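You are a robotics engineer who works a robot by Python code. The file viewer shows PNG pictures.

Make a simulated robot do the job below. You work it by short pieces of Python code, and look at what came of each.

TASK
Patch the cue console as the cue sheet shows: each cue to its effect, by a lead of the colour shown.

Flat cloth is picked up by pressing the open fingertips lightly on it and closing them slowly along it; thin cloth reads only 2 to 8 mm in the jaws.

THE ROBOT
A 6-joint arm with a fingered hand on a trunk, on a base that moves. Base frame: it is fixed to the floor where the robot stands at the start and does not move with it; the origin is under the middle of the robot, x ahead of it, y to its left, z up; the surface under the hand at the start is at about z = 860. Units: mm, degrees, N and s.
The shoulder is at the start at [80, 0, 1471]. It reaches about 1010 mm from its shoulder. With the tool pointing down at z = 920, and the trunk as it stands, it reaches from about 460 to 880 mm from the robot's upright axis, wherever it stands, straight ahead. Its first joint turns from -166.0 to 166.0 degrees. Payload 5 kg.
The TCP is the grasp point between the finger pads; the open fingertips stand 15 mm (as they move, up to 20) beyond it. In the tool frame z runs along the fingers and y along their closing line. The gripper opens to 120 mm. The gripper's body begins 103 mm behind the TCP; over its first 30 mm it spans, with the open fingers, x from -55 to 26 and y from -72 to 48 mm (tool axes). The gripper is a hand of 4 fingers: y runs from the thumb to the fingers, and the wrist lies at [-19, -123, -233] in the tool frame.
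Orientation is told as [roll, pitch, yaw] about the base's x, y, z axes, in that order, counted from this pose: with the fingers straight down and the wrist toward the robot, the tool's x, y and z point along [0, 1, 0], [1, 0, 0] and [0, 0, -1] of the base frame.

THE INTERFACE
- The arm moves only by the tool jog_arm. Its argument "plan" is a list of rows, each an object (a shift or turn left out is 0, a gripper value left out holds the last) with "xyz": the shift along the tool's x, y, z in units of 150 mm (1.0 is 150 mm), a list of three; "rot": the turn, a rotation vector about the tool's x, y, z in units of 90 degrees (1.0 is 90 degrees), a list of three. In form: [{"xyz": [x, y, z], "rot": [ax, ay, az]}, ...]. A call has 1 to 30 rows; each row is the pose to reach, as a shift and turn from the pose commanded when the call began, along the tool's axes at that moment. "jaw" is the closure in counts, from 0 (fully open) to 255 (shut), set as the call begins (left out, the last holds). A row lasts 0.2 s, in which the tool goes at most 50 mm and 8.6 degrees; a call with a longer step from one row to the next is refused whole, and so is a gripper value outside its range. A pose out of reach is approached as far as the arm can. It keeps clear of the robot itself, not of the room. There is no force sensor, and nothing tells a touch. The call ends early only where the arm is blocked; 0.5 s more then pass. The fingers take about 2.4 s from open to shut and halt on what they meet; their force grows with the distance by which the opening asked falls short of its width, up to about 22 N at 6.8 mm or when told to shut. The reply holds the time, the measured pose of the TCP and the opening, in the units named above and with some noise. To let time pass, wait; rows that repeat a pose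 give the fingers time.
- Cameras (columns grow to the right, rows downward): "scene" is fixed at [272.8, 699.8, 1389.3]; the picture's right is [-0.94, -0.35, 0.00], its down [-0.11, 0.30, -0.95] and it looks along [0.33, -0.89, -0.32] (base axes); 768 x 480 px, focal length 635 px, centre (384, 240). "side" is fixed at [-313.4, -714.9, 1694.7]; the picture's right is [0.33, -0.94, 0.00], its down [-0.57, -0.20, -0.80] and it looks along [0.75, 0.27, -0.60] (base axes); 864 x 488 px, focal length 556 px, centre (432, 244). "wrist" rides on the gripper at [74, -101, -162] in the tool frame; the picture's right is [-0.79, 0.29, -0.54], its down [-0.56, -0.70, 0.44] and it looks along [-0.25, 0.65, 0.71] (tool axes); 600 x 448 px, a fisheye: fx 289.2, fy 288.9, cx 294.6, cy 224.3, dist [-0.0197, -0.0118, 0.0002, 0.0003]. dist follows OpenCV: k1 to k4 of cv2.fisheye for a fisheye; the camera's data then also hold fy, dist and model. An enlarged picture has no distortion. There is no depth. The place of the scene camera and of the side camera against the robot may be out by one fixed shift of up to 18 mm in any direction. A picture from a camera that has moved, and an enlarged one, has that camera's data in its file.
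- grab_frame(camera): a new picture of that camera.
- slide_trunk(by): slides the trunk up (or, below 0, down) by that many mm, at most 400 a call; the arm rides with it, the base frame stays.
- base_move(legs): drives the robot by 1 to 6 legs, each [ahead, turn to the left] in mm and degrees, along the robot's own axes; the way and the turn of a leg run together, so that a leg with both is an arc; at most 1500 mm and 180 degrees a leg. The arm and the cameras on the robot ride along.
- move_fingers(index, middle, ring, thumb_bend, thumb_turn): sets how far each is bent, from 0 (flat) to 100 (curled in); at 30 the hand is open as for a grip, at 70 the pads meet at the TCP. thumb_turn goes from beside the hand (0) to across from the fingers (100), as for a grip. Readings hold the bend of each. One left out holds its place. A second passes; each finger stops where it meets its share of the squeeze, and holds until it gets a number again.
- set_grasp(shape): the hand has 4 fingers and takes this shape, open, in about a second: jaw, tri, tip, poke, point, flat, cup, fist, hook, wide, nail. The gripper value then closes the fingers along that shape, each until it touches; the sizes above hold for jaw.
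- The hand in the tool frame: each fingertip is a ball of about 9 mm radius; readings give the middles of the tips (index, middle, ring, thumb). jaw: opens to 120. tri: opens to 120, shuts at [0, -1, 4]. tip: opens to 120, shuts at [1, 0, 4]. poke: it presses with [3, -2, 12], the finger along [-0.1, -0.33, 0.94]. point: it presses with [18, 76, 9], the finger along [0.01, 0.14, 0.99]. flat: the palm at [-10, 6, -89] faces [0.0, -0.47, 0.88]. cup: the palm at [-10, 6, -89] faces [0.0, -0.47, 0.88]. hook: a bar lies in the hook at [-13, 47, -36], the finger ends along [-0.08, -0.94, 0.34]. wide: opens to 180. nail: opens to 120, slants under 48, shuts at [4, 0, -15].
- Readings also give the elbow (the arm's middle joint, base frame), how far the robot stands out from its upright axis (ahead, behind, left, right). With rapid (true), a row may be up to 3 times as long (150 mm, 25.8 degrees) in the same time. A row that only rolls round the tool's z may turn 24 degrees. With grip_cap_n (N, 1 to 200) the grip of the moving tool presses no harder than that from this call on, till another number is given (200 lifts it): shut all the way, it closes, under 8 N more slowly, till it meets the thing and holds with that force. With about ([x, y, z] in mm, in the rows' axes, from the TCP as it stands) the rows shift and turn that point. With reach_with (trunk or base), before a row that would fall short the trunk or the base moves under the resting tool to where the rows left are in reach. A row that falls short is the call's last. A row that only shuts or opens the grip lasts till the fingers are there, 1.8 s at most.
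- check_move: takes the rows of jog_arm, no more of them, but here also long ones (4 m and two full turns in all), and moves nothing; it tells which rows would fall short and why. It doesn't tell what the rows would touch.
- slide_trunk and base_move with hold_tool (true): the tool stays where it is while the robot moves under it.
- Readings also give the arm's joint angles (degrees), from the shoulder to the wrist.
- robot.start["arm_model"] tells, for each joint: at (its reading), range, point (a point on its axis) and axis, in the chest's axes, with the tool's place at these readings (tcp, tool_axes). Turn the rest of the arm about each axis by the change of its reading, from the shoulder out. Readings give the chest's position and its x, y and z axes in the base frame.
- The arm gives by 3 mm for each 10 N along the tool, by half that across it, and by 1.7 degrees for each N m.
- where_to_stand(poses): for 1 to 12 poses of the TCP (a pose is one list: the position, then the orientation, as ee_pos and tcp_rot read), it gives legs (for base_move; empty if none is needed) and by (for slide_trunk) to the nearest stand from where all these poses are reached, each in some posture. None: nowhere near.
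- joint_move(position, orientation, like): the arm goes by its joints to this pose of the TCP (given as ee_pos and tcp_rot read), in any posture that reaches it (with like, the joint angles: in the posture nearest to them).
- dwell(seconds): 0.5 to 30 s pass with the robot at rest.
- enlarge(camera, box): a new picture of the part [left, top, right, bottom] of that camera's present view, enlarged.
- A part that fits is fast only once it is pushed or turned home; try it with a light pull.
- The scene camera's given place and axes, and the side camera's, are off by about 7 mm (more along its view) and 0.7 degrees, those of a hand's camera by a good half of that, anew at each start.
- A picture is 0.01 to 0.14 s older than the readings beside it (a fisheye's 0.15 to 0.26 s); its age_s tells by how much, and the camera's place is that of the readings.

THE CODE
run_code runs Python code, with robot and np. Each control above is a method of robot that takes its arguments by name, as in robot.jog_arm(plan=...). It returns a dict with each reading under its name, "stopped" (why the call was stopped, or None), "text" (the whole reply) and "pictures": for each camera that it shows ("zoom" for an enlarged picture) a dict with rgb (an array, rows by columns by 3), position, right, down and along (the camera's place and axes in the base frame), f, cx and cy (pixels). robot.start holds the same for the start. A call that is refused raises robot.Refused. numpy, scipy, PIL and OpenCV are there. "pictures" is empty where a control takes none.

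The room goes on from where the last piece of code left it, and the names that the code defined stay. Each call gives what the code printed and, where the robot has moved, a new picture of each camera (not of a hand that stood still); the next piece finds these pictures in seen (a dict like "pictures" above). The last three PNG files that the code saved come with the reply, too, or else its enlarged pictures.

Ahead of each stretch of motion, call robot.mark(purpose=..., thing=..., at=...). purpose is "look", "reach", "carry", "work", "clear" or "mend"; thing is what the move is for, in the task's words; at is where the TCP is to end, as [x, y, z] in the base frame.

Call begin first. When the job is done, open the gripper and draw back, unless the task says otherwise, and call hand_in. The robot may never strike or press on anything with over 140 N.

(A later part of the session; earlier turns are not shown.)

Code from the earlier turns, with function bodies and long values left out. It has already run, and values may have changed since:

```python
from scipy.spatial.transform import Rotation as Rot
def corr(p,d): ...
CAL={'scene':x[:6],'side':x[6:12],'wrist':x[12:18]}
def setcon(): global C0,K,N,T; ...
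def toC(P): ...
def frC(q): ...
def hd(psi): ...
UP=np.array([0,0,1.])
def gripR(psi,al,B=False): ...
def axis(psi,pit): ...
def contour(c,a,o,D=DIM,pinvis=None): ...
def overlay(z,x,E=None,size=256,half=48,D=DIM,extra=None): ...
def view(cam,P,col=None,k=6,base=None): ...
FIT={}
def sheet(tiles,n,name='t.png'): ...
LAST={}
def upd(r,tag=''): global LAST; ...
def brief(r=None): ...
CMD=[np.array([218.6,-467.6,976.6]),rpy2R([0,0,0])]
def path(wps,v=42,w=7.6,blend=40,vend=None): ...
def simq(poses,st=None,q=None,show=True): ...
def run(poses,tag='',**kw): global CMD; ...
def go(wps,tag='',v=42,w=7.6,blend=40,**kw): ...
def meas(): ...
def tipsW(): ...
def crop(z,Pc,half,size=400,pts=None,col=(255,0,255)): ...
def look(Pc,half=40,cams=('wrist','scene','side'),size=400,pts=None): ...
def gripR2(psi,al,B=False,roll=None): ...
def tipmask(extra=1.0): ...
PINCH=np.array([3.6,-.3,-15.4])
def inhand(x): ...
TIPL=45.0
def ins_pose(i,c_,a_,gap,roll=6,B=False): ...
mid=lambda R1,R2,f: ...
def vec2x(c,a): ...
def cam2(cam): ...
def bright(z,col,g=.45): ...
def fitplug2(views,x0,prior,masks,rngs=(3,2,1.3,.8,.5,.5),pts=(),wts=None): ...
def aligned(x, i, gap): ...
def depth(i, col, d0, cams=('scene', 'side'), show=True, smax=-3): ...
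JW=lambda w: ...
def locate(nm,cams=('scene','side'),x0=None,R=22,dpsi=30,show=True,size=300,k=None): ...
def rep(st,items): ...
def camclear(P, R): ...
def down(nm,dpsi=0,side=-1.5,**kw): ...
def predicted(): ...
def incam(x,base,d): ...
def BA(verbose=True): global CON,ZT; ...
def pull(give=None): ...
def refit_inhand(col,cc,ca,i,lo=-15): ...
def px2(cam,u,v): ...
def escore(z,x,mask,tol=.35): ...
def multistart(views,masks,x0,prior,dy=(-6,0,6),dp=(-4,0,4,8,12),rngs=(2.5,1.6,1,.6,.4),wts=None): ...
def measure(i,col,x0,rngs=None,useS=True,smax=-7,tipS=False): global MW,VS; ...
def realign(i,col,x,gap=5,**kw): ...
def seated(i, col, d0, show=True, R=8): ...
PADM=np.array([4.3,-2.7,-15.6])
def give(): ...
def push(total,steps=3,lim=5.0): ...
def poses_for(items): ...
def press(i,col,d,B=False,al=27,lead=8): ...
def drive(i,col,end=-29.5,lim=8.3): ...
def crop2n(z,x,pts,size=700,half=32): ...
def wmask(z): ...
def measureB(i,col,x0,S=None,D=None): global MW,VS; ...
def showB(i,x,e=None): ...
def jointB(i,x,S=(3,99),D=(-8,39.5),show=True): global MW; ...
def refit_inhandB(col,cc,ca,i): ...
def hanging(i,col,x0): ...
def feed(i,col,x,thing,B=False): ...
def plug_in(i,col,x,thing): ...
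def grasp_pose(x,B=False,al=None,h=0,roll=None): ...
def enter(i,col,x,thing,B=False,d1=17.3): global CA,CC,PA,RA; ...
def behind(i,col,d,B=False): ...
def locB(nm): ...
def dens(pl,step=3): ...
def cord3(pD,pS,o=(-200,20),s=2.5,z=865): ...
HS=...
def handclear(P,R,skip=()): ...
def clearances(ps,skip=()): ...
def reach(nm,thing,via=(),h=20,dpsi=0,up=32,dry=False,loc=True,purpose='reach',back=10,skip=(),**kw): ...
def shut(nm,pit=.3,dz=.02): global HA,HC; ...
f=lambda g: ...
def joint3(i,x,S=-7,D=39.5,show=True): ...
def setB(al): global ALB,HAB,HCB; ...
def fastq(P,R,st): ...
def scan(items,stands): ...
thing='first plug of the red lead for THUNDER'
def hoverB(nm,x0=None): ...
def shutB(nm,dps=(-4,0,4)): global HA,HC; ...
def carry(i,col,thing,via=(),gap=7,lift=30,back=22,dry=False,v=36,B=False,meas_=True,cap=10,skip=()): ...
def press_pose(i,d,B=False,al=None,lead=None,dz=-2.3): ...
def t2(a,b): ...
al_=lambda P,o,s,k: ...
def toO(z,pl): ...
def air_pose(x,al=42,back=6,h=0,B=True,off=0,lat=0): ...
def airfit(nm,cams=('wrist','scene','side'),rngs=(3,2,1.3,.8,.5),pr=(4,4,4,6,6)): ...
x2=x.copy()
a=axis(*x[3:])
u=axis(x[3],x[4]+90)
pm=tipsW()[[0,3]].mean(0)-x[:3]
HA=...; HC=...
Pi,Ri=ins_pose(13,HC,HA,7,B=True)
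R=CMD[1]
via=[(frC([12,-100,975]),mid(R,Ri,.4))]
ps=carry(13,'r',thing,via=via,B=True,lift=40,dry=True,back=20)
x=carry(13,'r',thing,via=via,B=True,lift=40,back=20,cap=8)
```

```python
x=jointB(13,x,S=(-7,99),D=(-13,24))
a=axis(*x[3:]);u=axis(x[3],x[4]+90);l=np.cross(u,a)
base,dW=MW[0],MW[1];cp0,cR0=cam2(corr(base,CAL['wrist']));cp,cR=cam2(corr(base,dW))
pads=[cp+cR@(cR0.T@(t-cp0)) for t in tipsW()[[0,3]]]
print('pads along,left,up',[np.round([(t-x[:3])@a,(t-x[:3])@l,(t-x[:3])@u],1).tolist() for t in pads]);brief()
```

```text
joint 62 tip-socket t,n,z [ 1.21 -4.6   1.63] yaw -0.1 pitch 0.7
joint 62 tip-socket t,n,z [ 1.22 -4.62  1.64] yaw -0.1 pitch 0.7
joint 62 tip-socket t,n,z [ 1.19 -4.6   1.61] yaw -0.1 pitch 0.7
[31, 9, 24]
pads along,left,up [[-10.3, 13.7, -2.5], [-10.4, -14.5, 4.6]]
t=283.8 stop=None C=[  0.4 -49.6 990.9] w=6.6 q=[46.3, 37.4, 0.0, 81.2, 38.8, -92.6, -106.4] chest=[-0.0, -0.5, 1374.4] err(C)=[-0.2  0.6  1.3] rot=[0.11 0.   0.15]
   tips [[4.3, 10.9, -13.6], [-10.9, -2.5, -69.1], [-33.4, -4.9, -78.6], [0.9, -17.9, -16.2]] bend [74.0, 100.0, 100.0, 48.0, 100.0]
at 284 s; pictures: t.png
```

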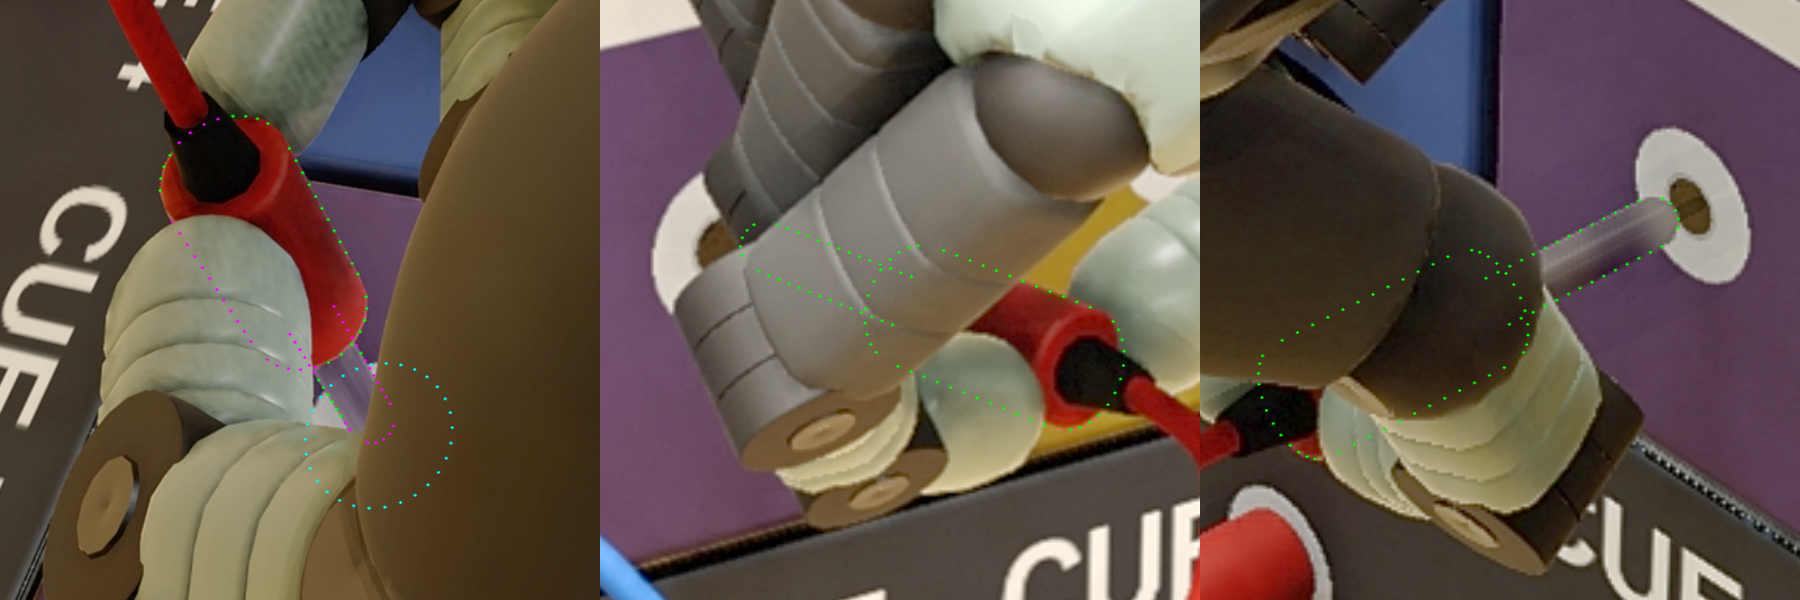

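```python
def enter(i,col,x,thing,B=False,d1=17.3,cap=13):
    global PA,RA,CC,CA
    robot.mark(purpose='work',thing=thing,at=(K[i]-36*N).round().tolist())
    CC,CA=incam(x,MW[0],MW[1]);a=axis(*x[3:]);gap=-((x[:3]+TIPL*a-K[i])@N)
    PA,RA=aligned(x,i,0);P0,R0_=CMD;Pg=PA-N*gap
    g1=min(4,gap);big=np.linalg.norm(Pg-P0)>2.5
    ps=([(P0+(Pg-P0)*.55+N*(gap-g1)*.3,mid(R0_,RA,.55))] if big else [])+[(PA-N*(g1+(gap-g1)*.4),RA)]+[(PA+N*d,RA) for d in(-g1*.8,-1,1.5,5,8.5,10.5)]
    r=run(ps,'enter');f=refit_inhandB if B else refit_inhand
    slip,ang,t=f(col,CC,CA,i)
    if slip<-3.5 or ang>6 or give()>2.5: print('NOT IN?');return 10.5+slip-.7,ang,t
    run([(PA+N*d+T*a+UP*b,RA) for d,a,b in((11.3,-.7,.3),(12.5,0,-.8),(14,.7,0),(15.7,0,.5),(d1,0,0))],'feed',jaw=255,grip_cap_n=cap)
    slip,ang,t=f(col,CC,CA,i)
    return d1+slip-.7,ang,t
d,ang,t=feed(13,'r',x,thing,B=True)
def depthB(i,col,d0):
    zs=bright(view('scene',K[i]-25*N,col),col,.6);zd=bright(view('side',K[i]-25*N,col),col,.6);out=[]
    for dd in np.arange(d0-6,min(31,d0+5),.5):
        xs=vec2x(K[i]+N*(dd-TIPL),N);out.append((escore(zs,xs,lambda P,o,s,k:(s<-6)&(k==2),.4)+escore(zd,xs,lambda P,o,s,k:(k==2),.4),dd))
    out.sort(reverse=True);print('depth candidates',[(round(a,1),round(b,1)) for a,b in out[:3]]);xs=vec2x(K[i]+N*(out[0][1]-TIPL),N)
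    return out[0][1],[crop(z,K[i]-25*N,42,450,contour(xs[:3],N,z['position'])[0],(0,255,0)) for z in(zs,zd)]
d2,tl=depthB(13,'r',d);sheet([t]+tl,3)
```

```text
t=285.7 stop=None C=[ -1.  -35.3 989.8] w=6.6 q=[45.7, 39.8, 0.0, 76.9, 38.3, -91.3, -106.9] chest=[-0.1, -0.5, 1374.4] err(C)=[-0.2  0.   1.3] rot=[0.15 0.06 0.08]
   tips [[4.3, 10.9, -13.6], [-10.9, -2.5, -69.1], [-33.4, -4.9, -78.6], [0.9, -17.9, -16.2]] bend [74.0, 100.0, 100.0, 48.0, 100.0]
slip 0.8 ang 1.3 score 24
t=287.0 stop=None C=[  0.2 -30.2 990. ] w=7.4 q=[45.6, 40.6, 0.0, 75.3, 38.2, -90.6, -107.2] chest=[-0.2, -0.4, 1374.4] err(C)=[ 1.  -1.7  1.5] rot=[0.06 0.16 0.14]
   tips [[4.3, 10.9, -13.6], [-10.9, -2.5, -69.1], [-33.4, -4.9, -78.6], [2.1, -16.6, -17.2]] bend [74.0, 100.0, 100.0, 48.0, 100.0]
slip -1.0 ang 0.3 score 22
depth about 14.6 give 1.7 ang 0.3
depth candidates [(np.float64(11.1), np.float64(15.1)), (np.float64(9.8), np.float64(15.6)), (np.float64(9.3), np.float64(14.6))]
at 287 s; pictures: scene, wrist, side, t.png
```

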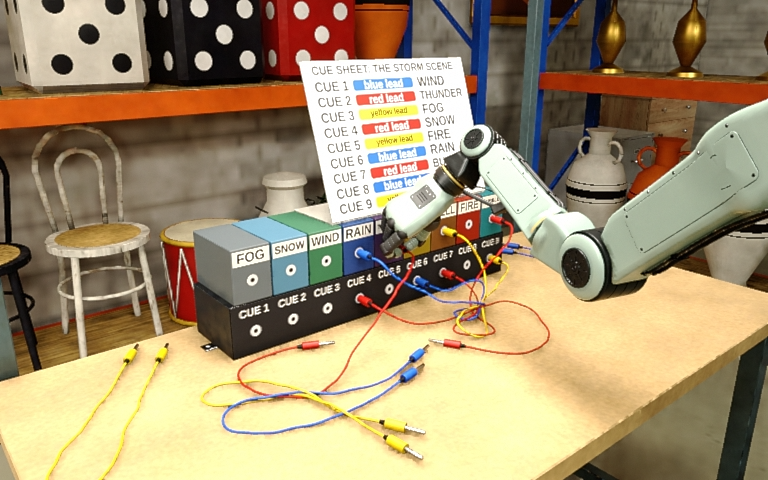

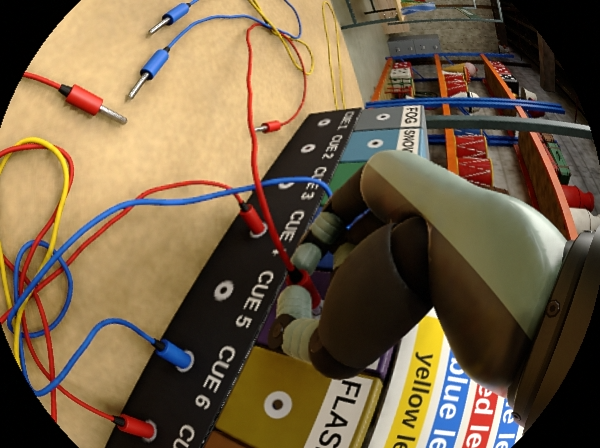

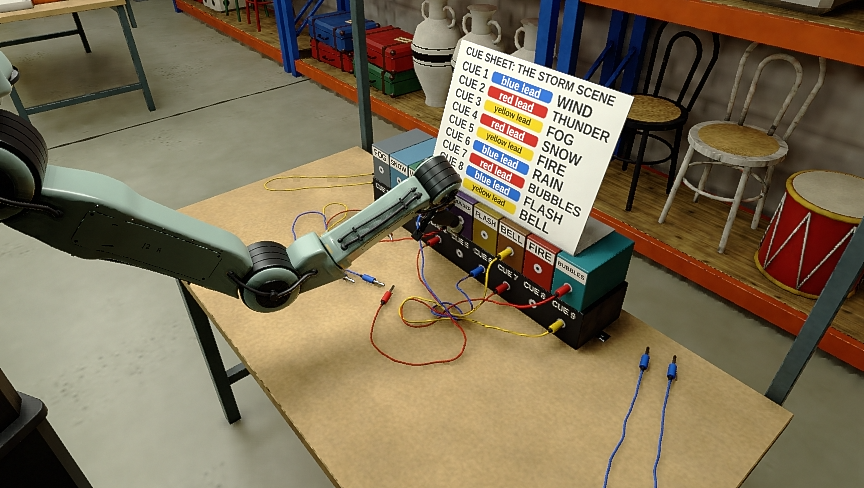

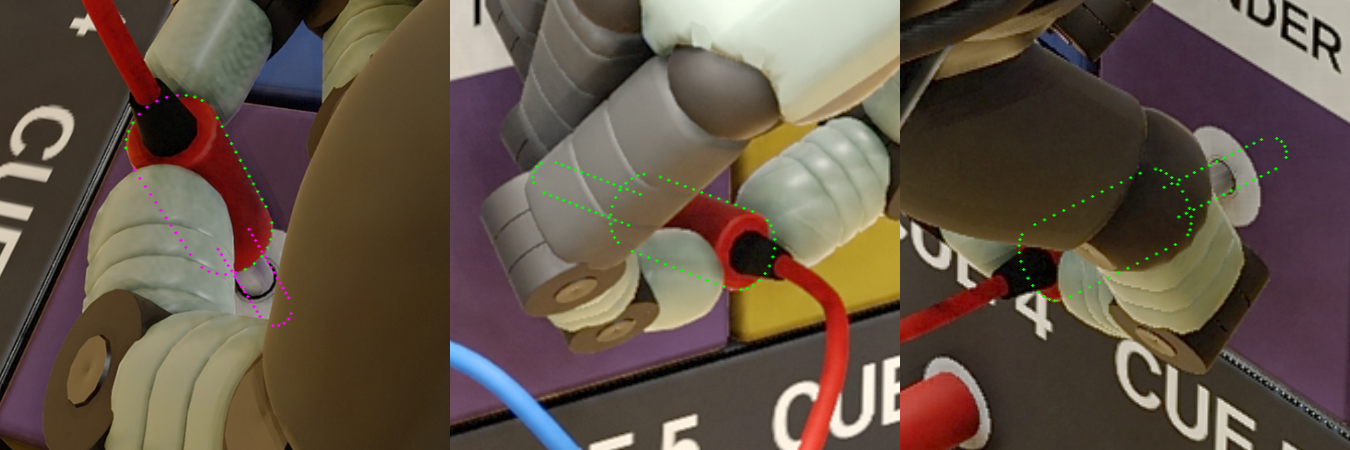

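```python
PAL=43
def press_pose(i,d,B=False,al=None,lead=None,dz=-2.0):
    R=gripR2(4,PAL,True,2) if B else gripR(8,27)
    return K[i]+N*(d-TIPL-26)+UP*dz-T*(0 if B else .7)-R@PADM,R
behind(13,'r',15,B=True)
def lookB(i,col,d):
    d2,tl=depthB(i,col,d);b=robot.grab_frame(camera='wrist')['pictures']['wrist'];zw=bright(view('wrist',K[i]-35*N,col,k=4,base=b),col,.7)
    print('pads rel socket',[(toC(t)-toC(K[i])).round(1).tolist() for t in tipsW()[[0,3]]])
    sheet([crop(zw,K[i]-35*N,36,450)]+tl,3);return d2
d=lookB(13,'r',15)
```

```text
t=289.4 stop=None C=[ -0.  -42.9 989.9] w=18.8 q=[47.7, 33.9, 0.0, 83.4, 44.0, -85.8, -109.7] chest=[-0.0, -0.6, 1374.4] err(C)=[ 1.4 -0.9  0. ] rot=[ 0.15 -0.1  -0.13]
   tips [[3.8, 17.6, -14.8], [-11.3, -4.4, -55.2], [-33.1, -9.6, -66.6], [2.1, -18.7, -17.3]] bend [73.0, 93.0, 95.0, 48.0, 100.0]
t=290.9 stop=None C=[ -0.1 -43.  989.8] w=3.1 q=[47.7, 34.0, 0.0, 83.3, 43.9, -85.9, -109.7] chest=[-0.0, -0.5, 1374.4] err(C)=[ 1.3 -0.9 -0.1] rot=[ 0.08 -0.1  -0.06]
   tips [[5.1, 8.2, -14.6], [-11.2, -4.3, -61.0], [-33.5, -7.9, -71.2], [3.2, -12.7, -17.5]] bend [75.0, 96.0, 98.0, 48.0, 100.0]
depth candidates [(np.float64(11.8), np.float64(15.0)), (np.float64(10.0), np.float64(14.5)), (np.float64(8.9), np.float64(15.5))]
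pads rel socket [[-9.5, -56.1, -3.8], [11.2, -58.1, 0.4]]
at 291 s; pictures: scene, wrist, side, t.png
```

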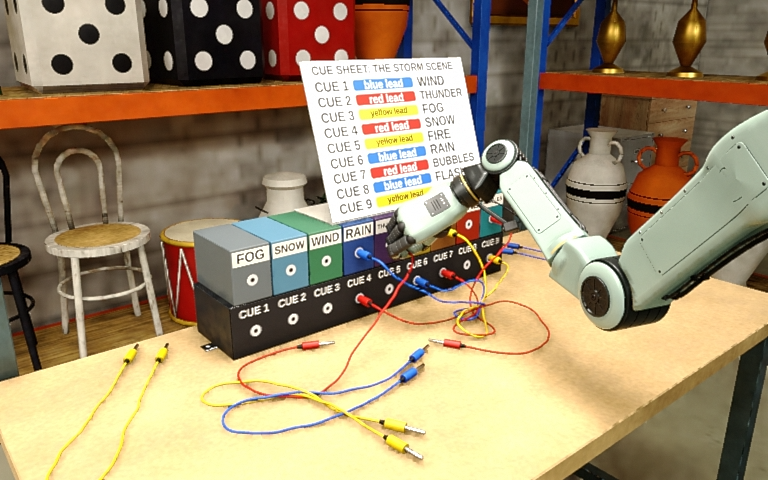

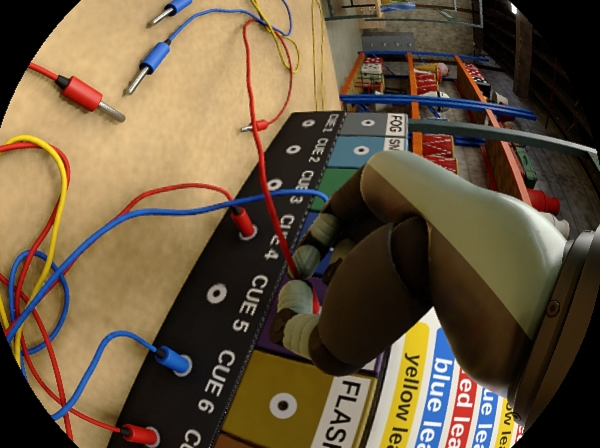

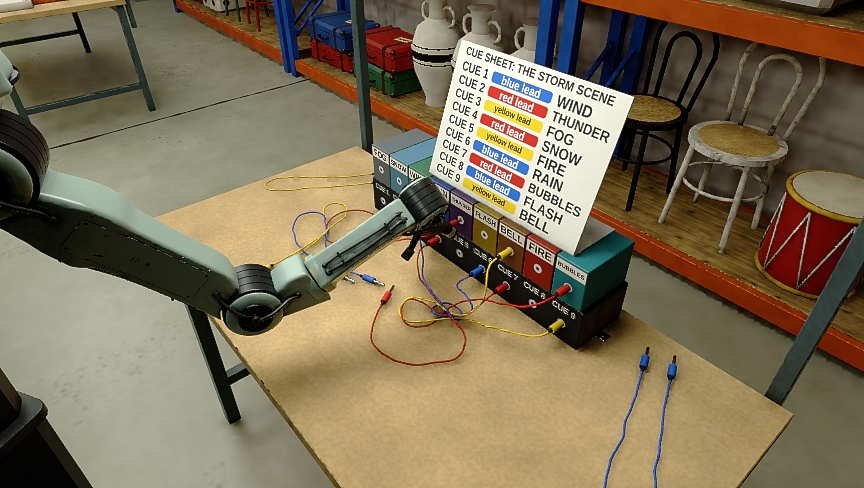

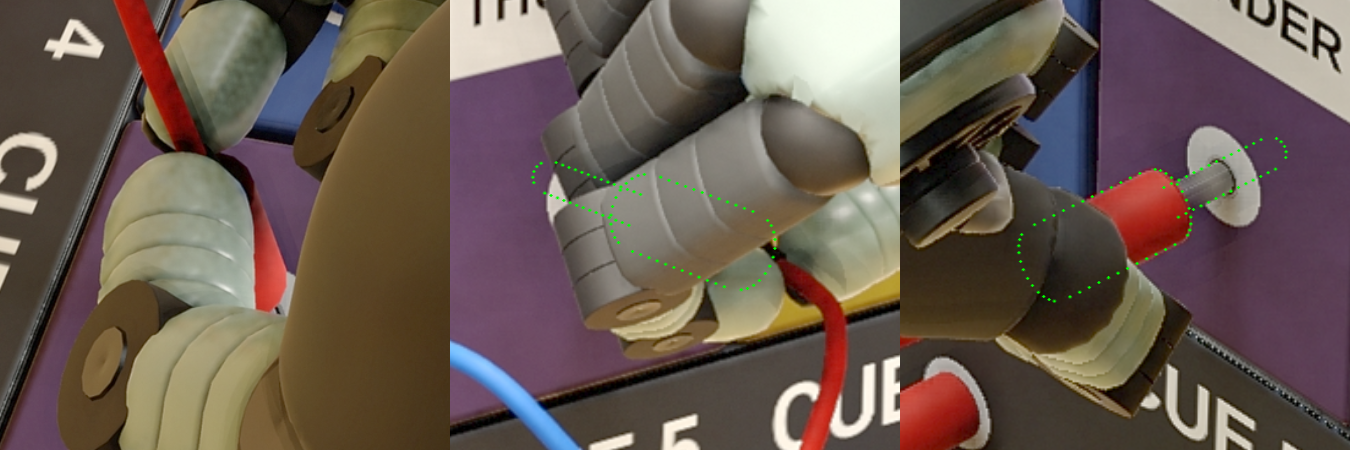

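```python
d=drive(13,'r');print(d,give());d=lookB(13,'r',min(d,27))
```

```text
t=292.0 stop=None C=[ -1.5 -36.8 990.4] w=3.7 q=[47.4, 34.8, 0.0, 81.7, 43.8, -85.3, -110.0] chest=[-2.4, 0.3, 1372.7] err(C)=[ 0.9 -3.6  0.4] rot=[ 0.01  0.1  -0.13]
   tips [[5.1, 8.2, -14.6], [-11.3, -3.5, -63.3], [-33.4, -6.7, -72.5], [4.2, -13.0, -17.3]] bend [75.0, 97.0, 99.0, 48.0, 100.0]
t=293.0 stop=None C=[ -0.9 -28.4 990.6] w=3.8 q=[47.2, 36.0, 0.0, 79.4, 43.8, -84.4, -110.7] chest=[-2.2, 0.5, 1372.7] err(C)=[ 1.1 -4.   1. ] rot=[ 0.01  0.1  -0.13]
   tips [[5.1, 8.2, -14.6], [-11.3, -3.5, -63.3], [-32.8, -6.1, -73.1], [4.2, -13.3, -17.7]] bend [75.0, 98.0, 99.0, 48.0, 100.0]
t=293.9 stop=None C=[ -2.  -26.  989.3] w=5.8 q=[47.0, 36.7, 0.0, 77.9, 43.8, -84.0, -111.0] chest=[-4.0, 2.9, 1373.1] err(C)=[  0.2 -10.5   0.1] rot=[-0.12  0.29 -0.28]
   tips [[6.5, 8.0, -15.8], [-11.5, -3.7, -65.1], [-32.8, -6.1, -73.1], [3.4, -13.5, -17.4]] bend [76.0, 98.0, 99.0, 48.0, 100.0]
27.135079400619475 10.364920599380515
depth candidates [(np.float64(12.3), np.float64(30.0)), (np.float64(11.1), np.float64(29.5)), (np.float64(9.5), np.float64(30.5))]
pads rel socket [[-11.3, -40.9, -4.3], [10.1, -41.1, -0.2]]
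at 295 s; pictures: scene, wrist, side, t.png
```

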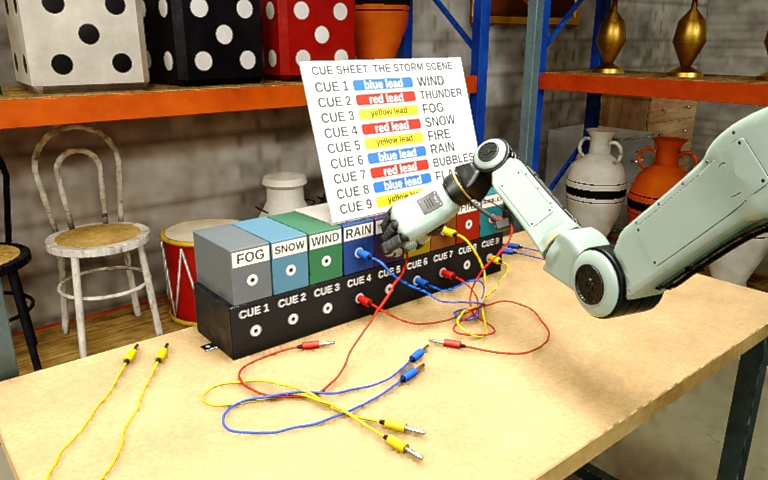

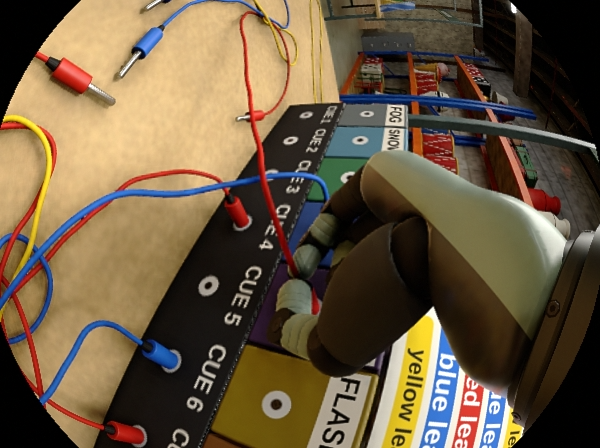

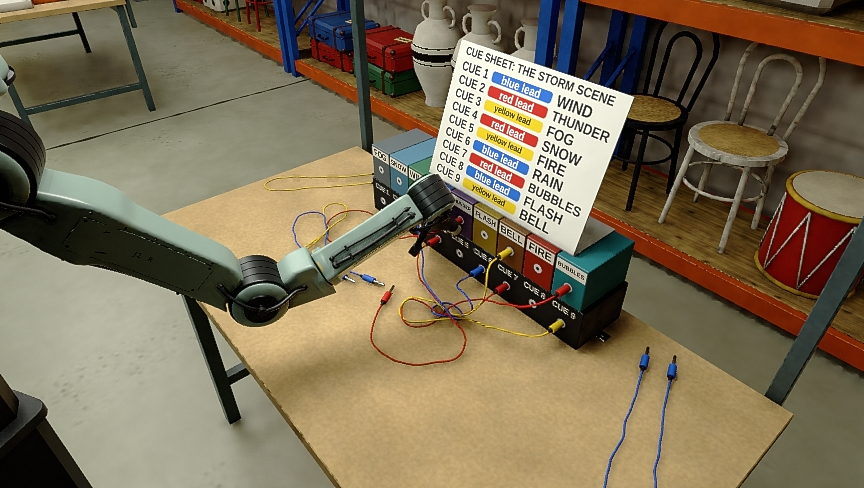

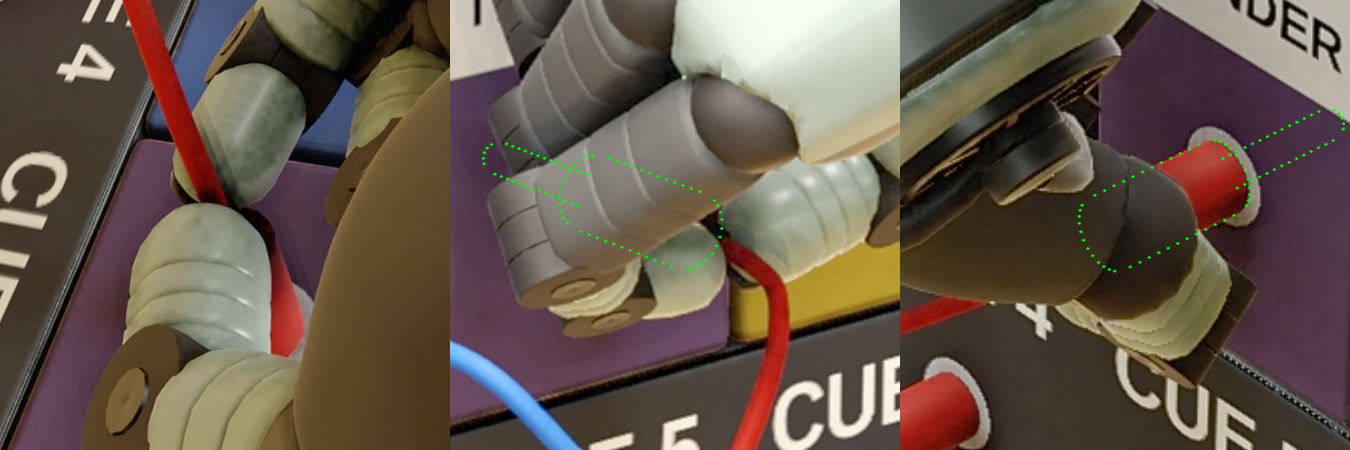

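```python
HS[1]=[5,42,-20,10];HS[11]=[3,-48,-15,11];PLUGGED=[6,17,8,15,3,5,12,13]
tl=locate('R1a',('scene',),R=6,dpsi=6,show=False)+locate('R1a',('scene','side'),R=4,dpsi=4,show=False);sheet(tl,3)
def pinch_pose(c,psi,al,B=True,z=870.6,roll=0):
    R=gripR2(psi,al,B,roll);c=np.array(c,float).copy();c[2]=z
    return c-R@PINCH,R
x=FIT['R1a'];c0=x[:3]+.5*hd(x[3]);PSH=x[3]+32
Pg,Rg=pinch_pose(c0,PSH,-18,z=892);P,R=CMD;P=P-N*(give()+4.5)
save=CMD[0];CMD[0]=P
ps=[(P,R)]+path([(P+UP*20-N*35,R),(frC([-95,-135,1010]),mid(R,Rg,.35)),(frC([-205,-110,950]),mid(R,Rg,.85)),(Pg-N*16+UP*14,Rg),(Pg,Rg)],v=42,blend=25);CMD[0]=save
Q,e=simq(ps+[pinch_pose(c0,PSH,-18)]);clearances(ps[2:]+[pinch_pose(c0,PSH,-18)],skip=(13,))
Pp,Rp=pinch_pose(c0,PSH,-18);q=toC(Pp+HS[:,:3]@Rp.T);print(np.c_[q,q[:,1]+HS[:,3],q[:,2]-HS[:,3]].round())
```

```text
R1a ('scene',) [-221.94  -45.26  867.5 ] psi 113.9 score 1.39 n [71] moved 1.6
R1a ('scene', 'side') [-221.78  -45.02  867.35] psi 113.9 score 0.86 n [71, 7] moved 0.3
rows 25 maxerr 0.0 qmin [  10.   14.   65.  -33.  -88. -111.] qmax [ 48.  36. 116.  44. -68.  84.] maxstep 10 elbow [ -79. -620.  987.]
hand-console 12 (row 21) hand-plugs 36 (row 0) cam 70 / 99
[[-202.  -32.  870.  -23.  861.]
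 [-186.  -22.  875.  -12.  865.]
 [-182.  -23.  893.  -12.  882.]
 [-181.  -36.  931.  -23.  918.]
 [-179.  -40.  880.  -29.  869.]
 [-169.  -54.  925.  -41.  912.]
 [-200.  -54.  883.  -44.  873.]
 [-169.  -58.  874.  -47.  863.]
 [-189.  -75.  883.  -65.  873.]
 [-159.  -73.  920.  -60.  907.]
 [-241.  -59.  871.  -50.  862.]
 [-261.  -72.  870.  -61.  859.]
 [-259.  -82.  899.  -69.  886.]
 [-180.  -70.  961.  -40.  931.]
 [-230. -104.  961.  -74.  931.]]
at 295 s; pictures: t.png
```

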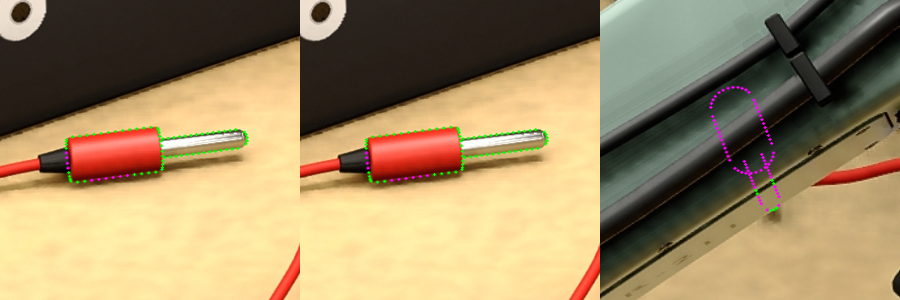

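```python
pull(give=9.5);ALD=-11
thing='second plug of the red lead for cue 2'
Pg,Rg=pinch_pose(c0,PSH,ALD,z=892);P,R=CMD
ps=[(P,R)]+path([(P+UP*20-N*35,R),(frC([-95,-135,1010]),mid(R,Rg,.35)),(frC([-205,-110,950]),mid(R,Rg,.85)),(Pg-N*16+UP*14,Rg),(Pg,Rg)],v=42,blend=25)
Q,e=simq(ps+[pinch_pose(c0,PSH,ALD)]);clearances(ps[2:]+[pinch_pose(c0,PSH,ALD)],skip=(13,))
robot.mark(purpose='reach',thing=thing,at=FIT['R1a'][:3].round().tolist())
run(ps,'reach',jaw=JW(26));upd(robot.dwell(seconds=0.5))
print(depth(13,'r',29,show=False)[0])
x0=FIT['R1a'].copy();t1=locate('R1a',('wrist',),R=5,dpsi=4,show=False,size=450)
sheet(t1+look(x0[:3],75,cams=('scene','side'),size=450),3)
```

```text
t=295.8 stop=None C=[ -2.6 -28.6 991.1] w=1.8 q=[47.2, 35.8, 0.0, 79.9, 43.8, -84.4, -110.5] chest=[-0.6, 0.7, 1372.6] err(C)=[-0.4  1.   1.9] rot=[ 0.08 -0.1  -0.06]
   tips [[4.8, 7.9, -14.0], [-11.1, -4.5, -65.8], [-33.3, -5.8, -74.8], [3.2, -12.9, -17.3]] bend [75.0, 99.0, 100.0, 48.0, 100.0]
rows 25 maxerr 0.0 qmin [   8.   14.   60.  -35.  -88. -111.] qmax [ 48.  38. 117.  44. -71.  81.] maxstep 10 elbow [ -76. -613.  987.]
hand-console 10 (row 21) hand-plugs 35 (row 0) cam 53 / 99
t=301.8 stop=None C=[-219.5  -46.1  875.5] w=26.0 q=[9.7, 37.7, 0.0, 63.3, -33.5, -82.2, 79.1] chest=[-0.9, 0.9, 1372.6] err(C)=[ 1.2 -0.5 -0.7] rot=[ 0.31 -0.1  -0.04]
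   tips [[3.1, 22.1, -15.1], [-12.2, -4.2, -55.5], [-33.8, -7.5, -65.8], [2.7, -23.6, -17.0]] bend [71.0, 93.0, 95.0, 48.0, 100.0]
scene depth 29.8 tilt [1.28 0.78] n 20 44
side depth 29.7 tilt [-0.09  0.07] n 20 44
{'scene': np.float64(29.797483161774768), 'side': np.float64(29.650297086166237)}
R1a ('wrist',) [-221.27  -47.16  867.5 ] psi 113.5 score 1.04 n [45] moved 2.2
at 302 s; pictures: scene, wrist, side, t.png
```

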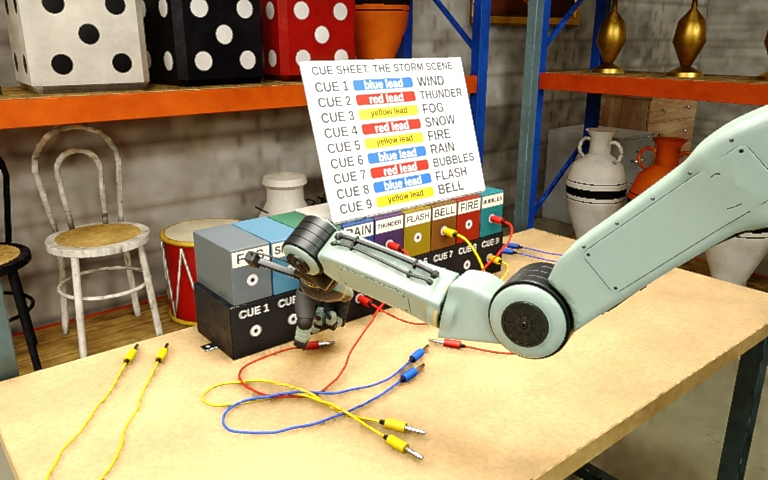

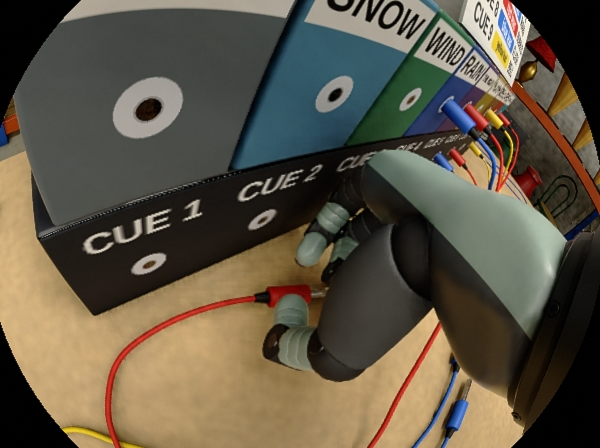

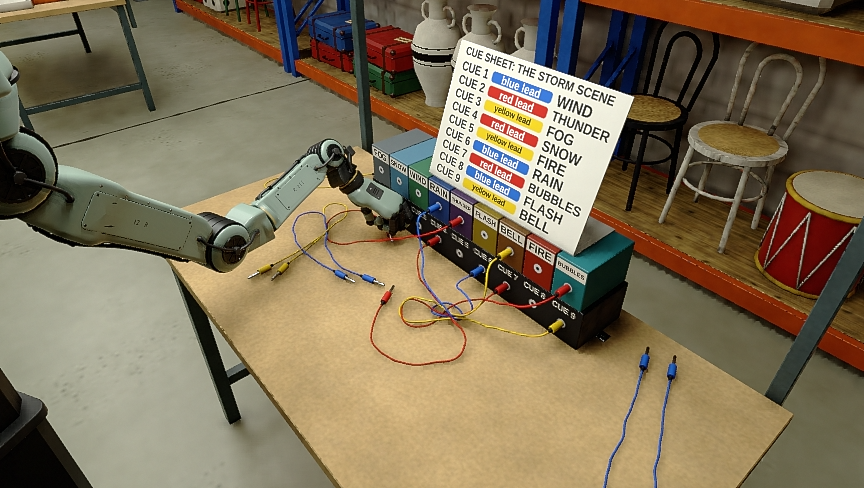

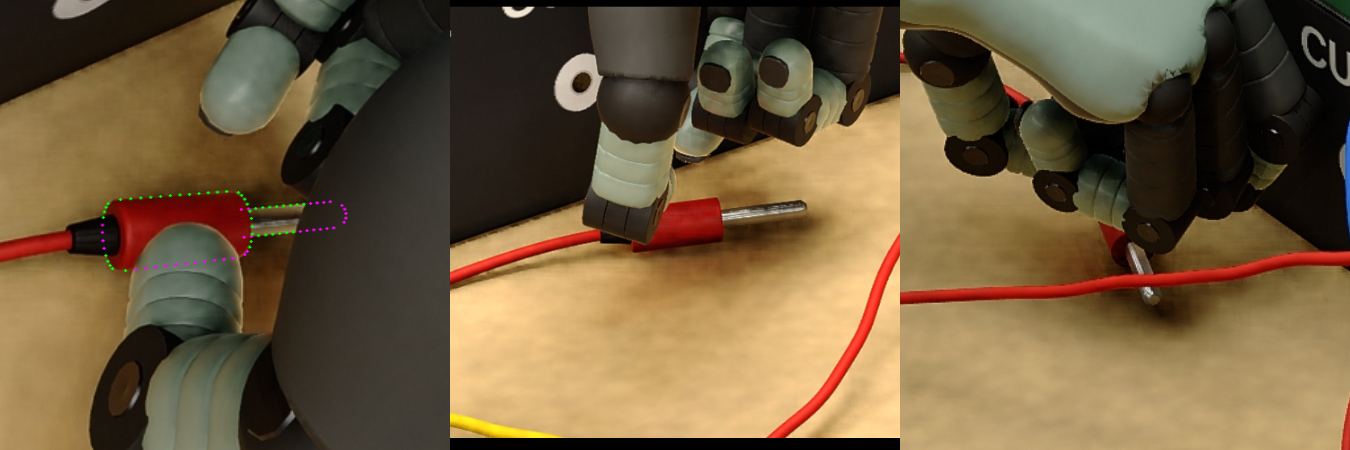

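```python
FIT['R1a']=.6*FIT['R1a']+.4*x0;FIT['R1a'][2]=867.5;x=FIT['R1a'];c0=x[:3]+.5*hd(x[3])
e=meas()[0]-CMD[0];e[2]=0;Pg,Rg=pinch_pose(c0,PSH,ALD,z=870.3)
go([(Pg-.6*e,Rg)],'down',v=12);print(tipsW()[[0,3],2])
if tipsW()[[0,3],2].max()<874:
    run([tuple(CMD)],'close',jaw=255,grip_cap_n=6);upd(robot.dwell(seconds=0.5));print(tipsW()[[0,3],2])
    x1=x.copy();x1[3]+=14;FIT['R1a']=x1;t1=locate('R1a',('wrist',),R=5,dpsi=22,show=False,size=450,k=3.5)
    sheet(t1+look(x0[:3],60,cams=('scene','side'),size=450),3);print(inhand(FIT['R1a']))
```

```text
rows 4 maxerr 0.0 qmin [ 10.  37.  60. -34. -82.  79.] qmax [ 10.  38.  63. -34. -80.  81.] maxstep 1 elbow [-168. -488. 1072.]
t=303.3 stop=None C=[-220.5  -46.3  854.8] w=26.0 q=[9.6, 37.2, 0.0, 60.6, -33.8, -79.6, 80.9] chest=[-0.5, 0.9, 1372.6] err(C)=[0.7 0.3 0.3] rot=[ 0.22 -0.1  -0.06]
   tips [[3.1, 22.1, -15.1], [-12.2, -4.2, -55.5], [-33.8, -7.5, -65.8], [2.7, -23.6, -17.0]] bend [71.0, 93.0, 95.0, 48.0, 100.0]
[870.14 872.09]
t=304.4 stop=None C=[-220.6  -46.2  854.9] w=14.0 q=[9.6, 37.2, 0.0, 60.6, -33.8, -79.6, 80.8] chest=[-0.4, 0.8, 1372.6] err(C)=[0.6 0.3 0.4] rot=[ 0.31 -0.1  -0.04]
   tips [[5.1, 14.5, -15.3], [-12.5, -3.6, -57.9], [-33.0, -8.0, -67.5], [3.1, -18.3, -17.0]] bend [74.0, 94.0, 96.0, 48.0, 100.0]
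[870.86 872.54]
R1a ('wrist',) [-223.28  -44.04  867.5 ] psi 133.2 score 1.21 n [26] moved 2.9
(array([  5.58,  -1.03, -11.35]), array([-0.96,  0.22, -0.19]))
at 305 s; pictures: scene, wrist, side, t.png
```

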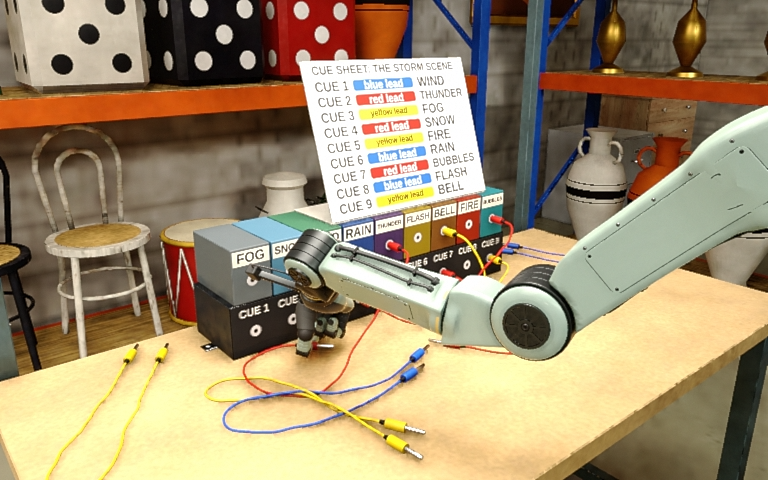

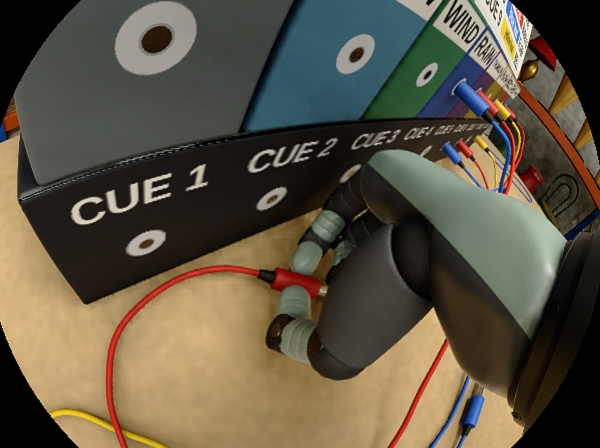

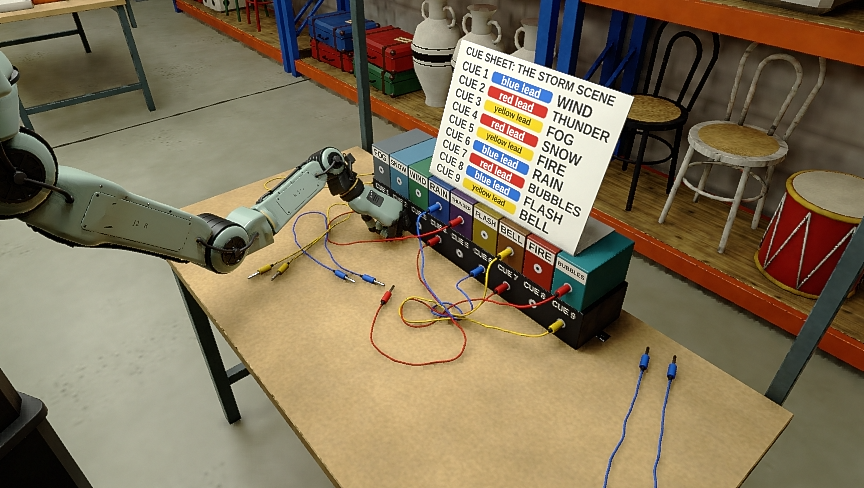

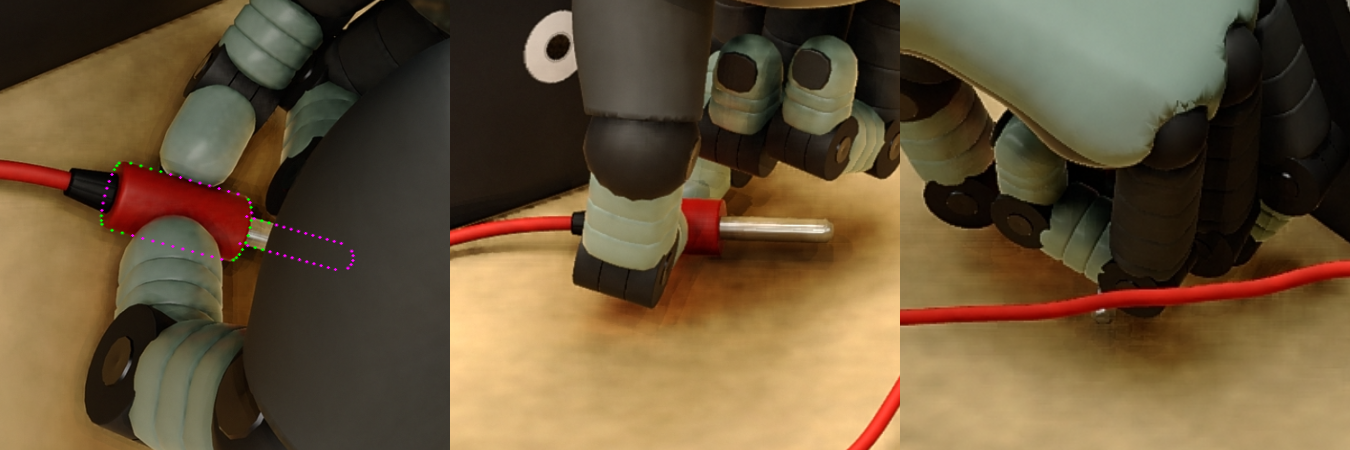

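```python
c1=frC([-238,-96,870]);hc,ha=inhand(FIT['R1a']);P,R=CMD
robot.mark(purpose='carry',thing=thing,at=c1.round().tolist())
Pm,Rm=pinch_pose(c0*.6+c1*.4,PSH-8,ALD,z=873.5);Pe,Re=pinch_pose(c1,112,ALD,z=870.8)
ps=path([(Pm,Rm),(Pe,Re)],v=16,w=6,blend=15);Q,e=simq(ps);clearances(ps)
run(ps,'draw');upd(robot.dwell(seconds=0.5))
P,R=meas();FIT['R1a']=vec2x(P+R@hc,R@ha);FIT['R1a'][2]=867.5;FIT['R1a'][4]=0
t1=locate('R1a',('wrist',),R=4,dpsi=10,show=False,size=450,k=3.5);x=FIT['R1a'].copy()
ALB=29;BACKB=8.5;setB(29)
Pg,Rg=pinch_pose(x[:3]-BACKB*hd(x[3]),x[3],ALB,z=870.4);P,R=CMD;p0=P+R@PINCH;p1=Pg+Rg@PINCH
ps=[(P,R)]+[(p0+(p1-p0)*g+UP*np.sin(np.pi*f)*1.2-mid(R,Rg,f)@PINCH,mid(R,Rg,f)) for f,g in((.07,.05),(.23,.2),(.41,.4),(.59,.6),(.77,.8),(.92,.95),(1,1))]
Q,e=simq(ps);clearances(ps);print(max(np.degrees(Rot.from_matrix(a[1].T@b[1]).magnitude()) for a,b in zip(ps,ps[1:])))
sheet(t1+look(x[:3],70,cams=('scene','side'),size=450),3)
```

```text
rows 8 maxerr 0.0 qmin [ 10.  24.  63. -33. -79.  42.] qmax [ 13.  36.  83. -16. -72.  78.] maxstep 6 elbow [-128. -556. 1017.]
hand-console 15 (row 0) hand-plugs 76 (row 0) cam 64 / 99
t=307.1 stop=None C=[-235.5  -96.1  855.7] w=8.8 q=[13.3, 24.0, 0.0, 83.3, -16.0, -72.3, 42.6] chest=[-0.6, 0.9, 1372.6] err(C)=[ 1.8 -0.1  0.7] rot=[-0.24 -0.2   0.17]
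   tips [[5.1, 11.3, -14.9], [-11.7, -3.0, -68.8], [-32.4, -5.4, -77.3], [3.6, -16.9, -16.8]] bend [74.0, 100.0, 100.0, 48.0, 100.0]
R1a ('wrist',) [-238.5   -95.89  867.5 ] psi 101.7 score 1.18 n [29] moved 0.7
rows 8 maxerr 0.0 qmin [  3.  24.  59. -43. -82.  30.] qmax [ 13.  38.  83. -16. -72.  42.] maxstep 5 elbow [-128. -556. 1017.]
hand-console 36 (row 7) hand-plugs 91 (row 0) cam 158 / 99
7.425247846067588
at 308 s; pictures: scene, wrist, side, t.png
```

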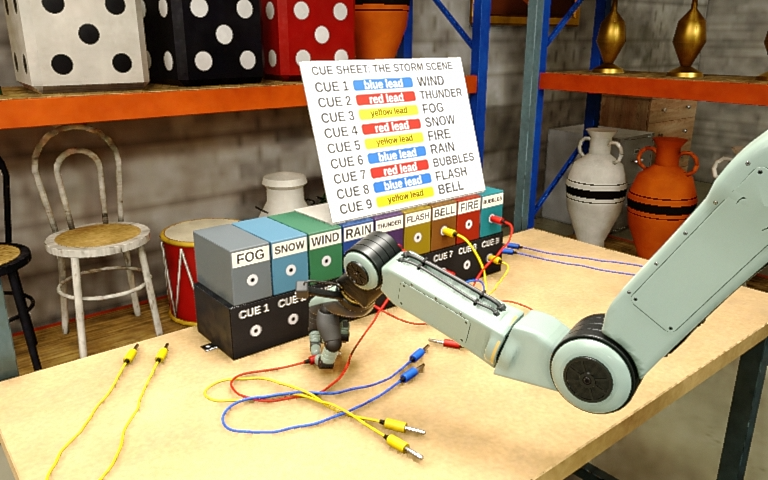

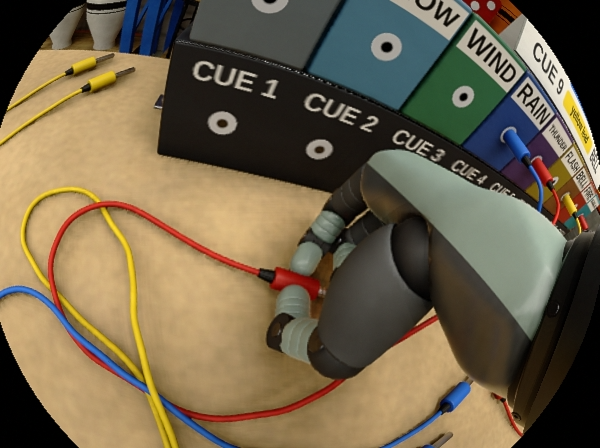

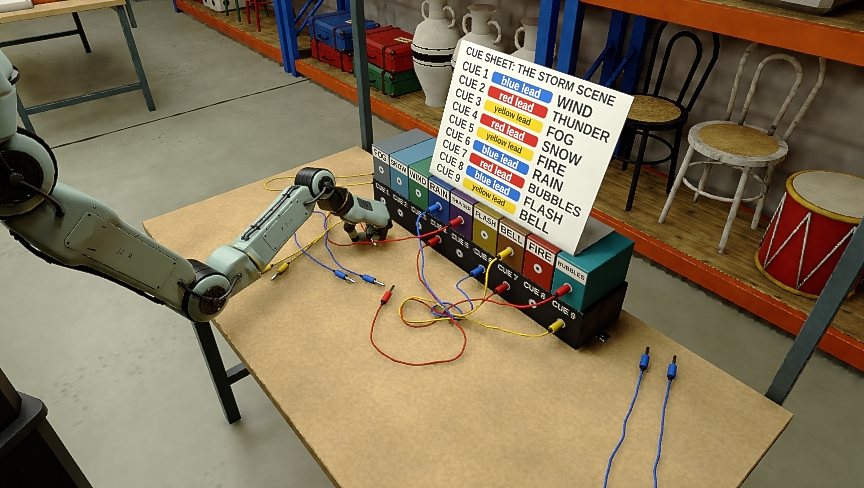

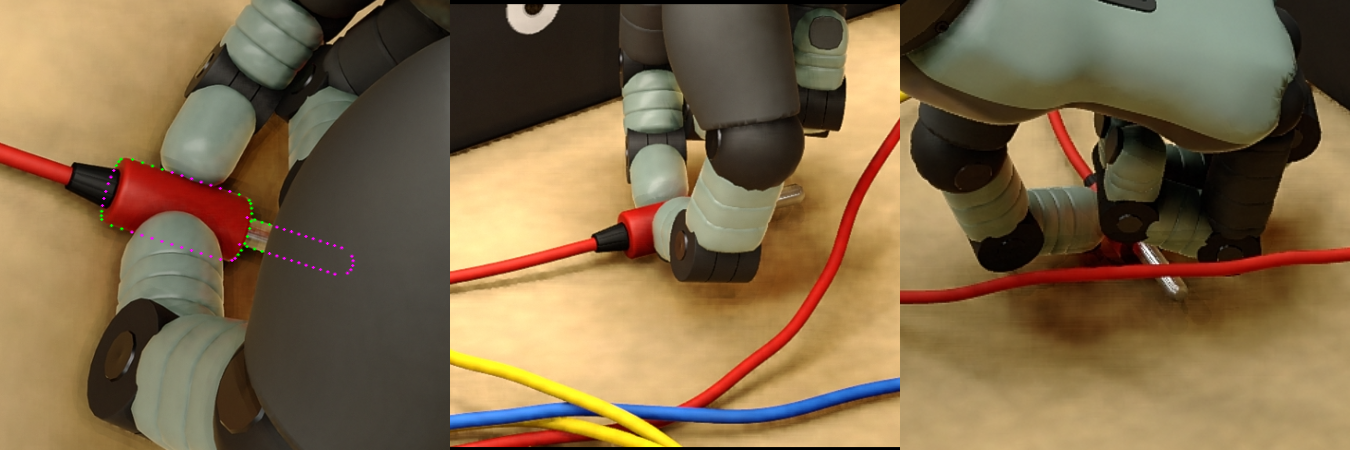

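```python
robot.mark(purpose='reach',thing=thing,at=FIT['R1a'][:3].round().tolist())
run(ps,'lean',jaw=JW(21));upd(robot.dwell(seconds=0.5))
def padsrel(nm):
    x=FIT[nm];a=hd(x[3]);l=np.cross(UP,a);o=[np.round([(t-x[:3])@a,(t-x[:3])@l,t[2]],1) for t in tipsW()[[0,3]]];print('pads along,left,z',[v.tolist() for v in o]);return np.mean(o,0)
def fitB(nm,dps=(-4,0,4),dal=(0,),cams=('side',),show=True):
    b=robot.grab_frame(camera='wrist')['pictures']['wrist'];col=nm[0].lower();c=FIT[nm][:3]+8*hd(FIT[nm][3])
    zw=bright(view('wrist',c,col,k=5,base=b),col,.7);tm=tipmask();vs=[zw]+[view(cm,c,col) for cm in cams];ms=[lambda P,o,s,k:tm(P,o)&wmask(zw)(P,o) if LAST['gripper_width']<12 else tm(P,o)]+[lambda P,o,s,k:tm(P,o)]*len(cams)
    best=None
    for da in dal:
      for dl in(-2,0,2):
        for dp in dps:
            x0=FIT[nm].copy();x0[:3]+=dl*np.cross(hd(x0[3]),UP)+da*hd(x0[3]);x0[3]+=dp
            x,E=fitplug2(vs,x0,(4,4,.3,6,1),ms,rngs=(2.5,2,1.3,.8,.5));s=sum(escore(z,x,m,.3) for z,m in zip(vs,ms))
            if best is None or s>best[0]: best=(s,x,E)
    s,x,E=best;print('score %.0f'%s,'moved',toC(x[:3])-toC(FIT[nm][:3]),'psi %.1f'%x[3]);FIT[nm]=x
    if show: sheet([overlay(z,x,e,450,42) for z,e in zip(vs,E)]+look(c,45,cams=[cm for cm in('scene','side') if cm not in cams],size=450),3)
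    return padsrel(nm)
pm=fitB('R1a',dal=(-3,0,3))
```

```text
t=310.5 stop=None C=[-235.6  -96.4  859.8] w=21.1 q=[2.8, 37.3, 0.0, 59.3, -43.3, -81.8, 29.9] chest=[-0.5, 1.0, 1372.6] err(C)=[ 0.8 -0.4  1.1] rot=[0.   0.1  0.01]
   tips [[4.4, 19.6, -13.3], [-11.8, -4.0, -56.5], [-32.2, -9.2, -66.1], [2.7, -21.2, -17.0]] bend [72.0, 93.0, 95.0, 48.0, 100.0]
score 57 moved [-1.42  2.5  -0.09] psi 118.2
pads along,left,z [[-9.7, 15.1, 869.2], [1.5, -24.1, 873.3]]
at 311 s; pictures: scene, wrist, side, t.png
```

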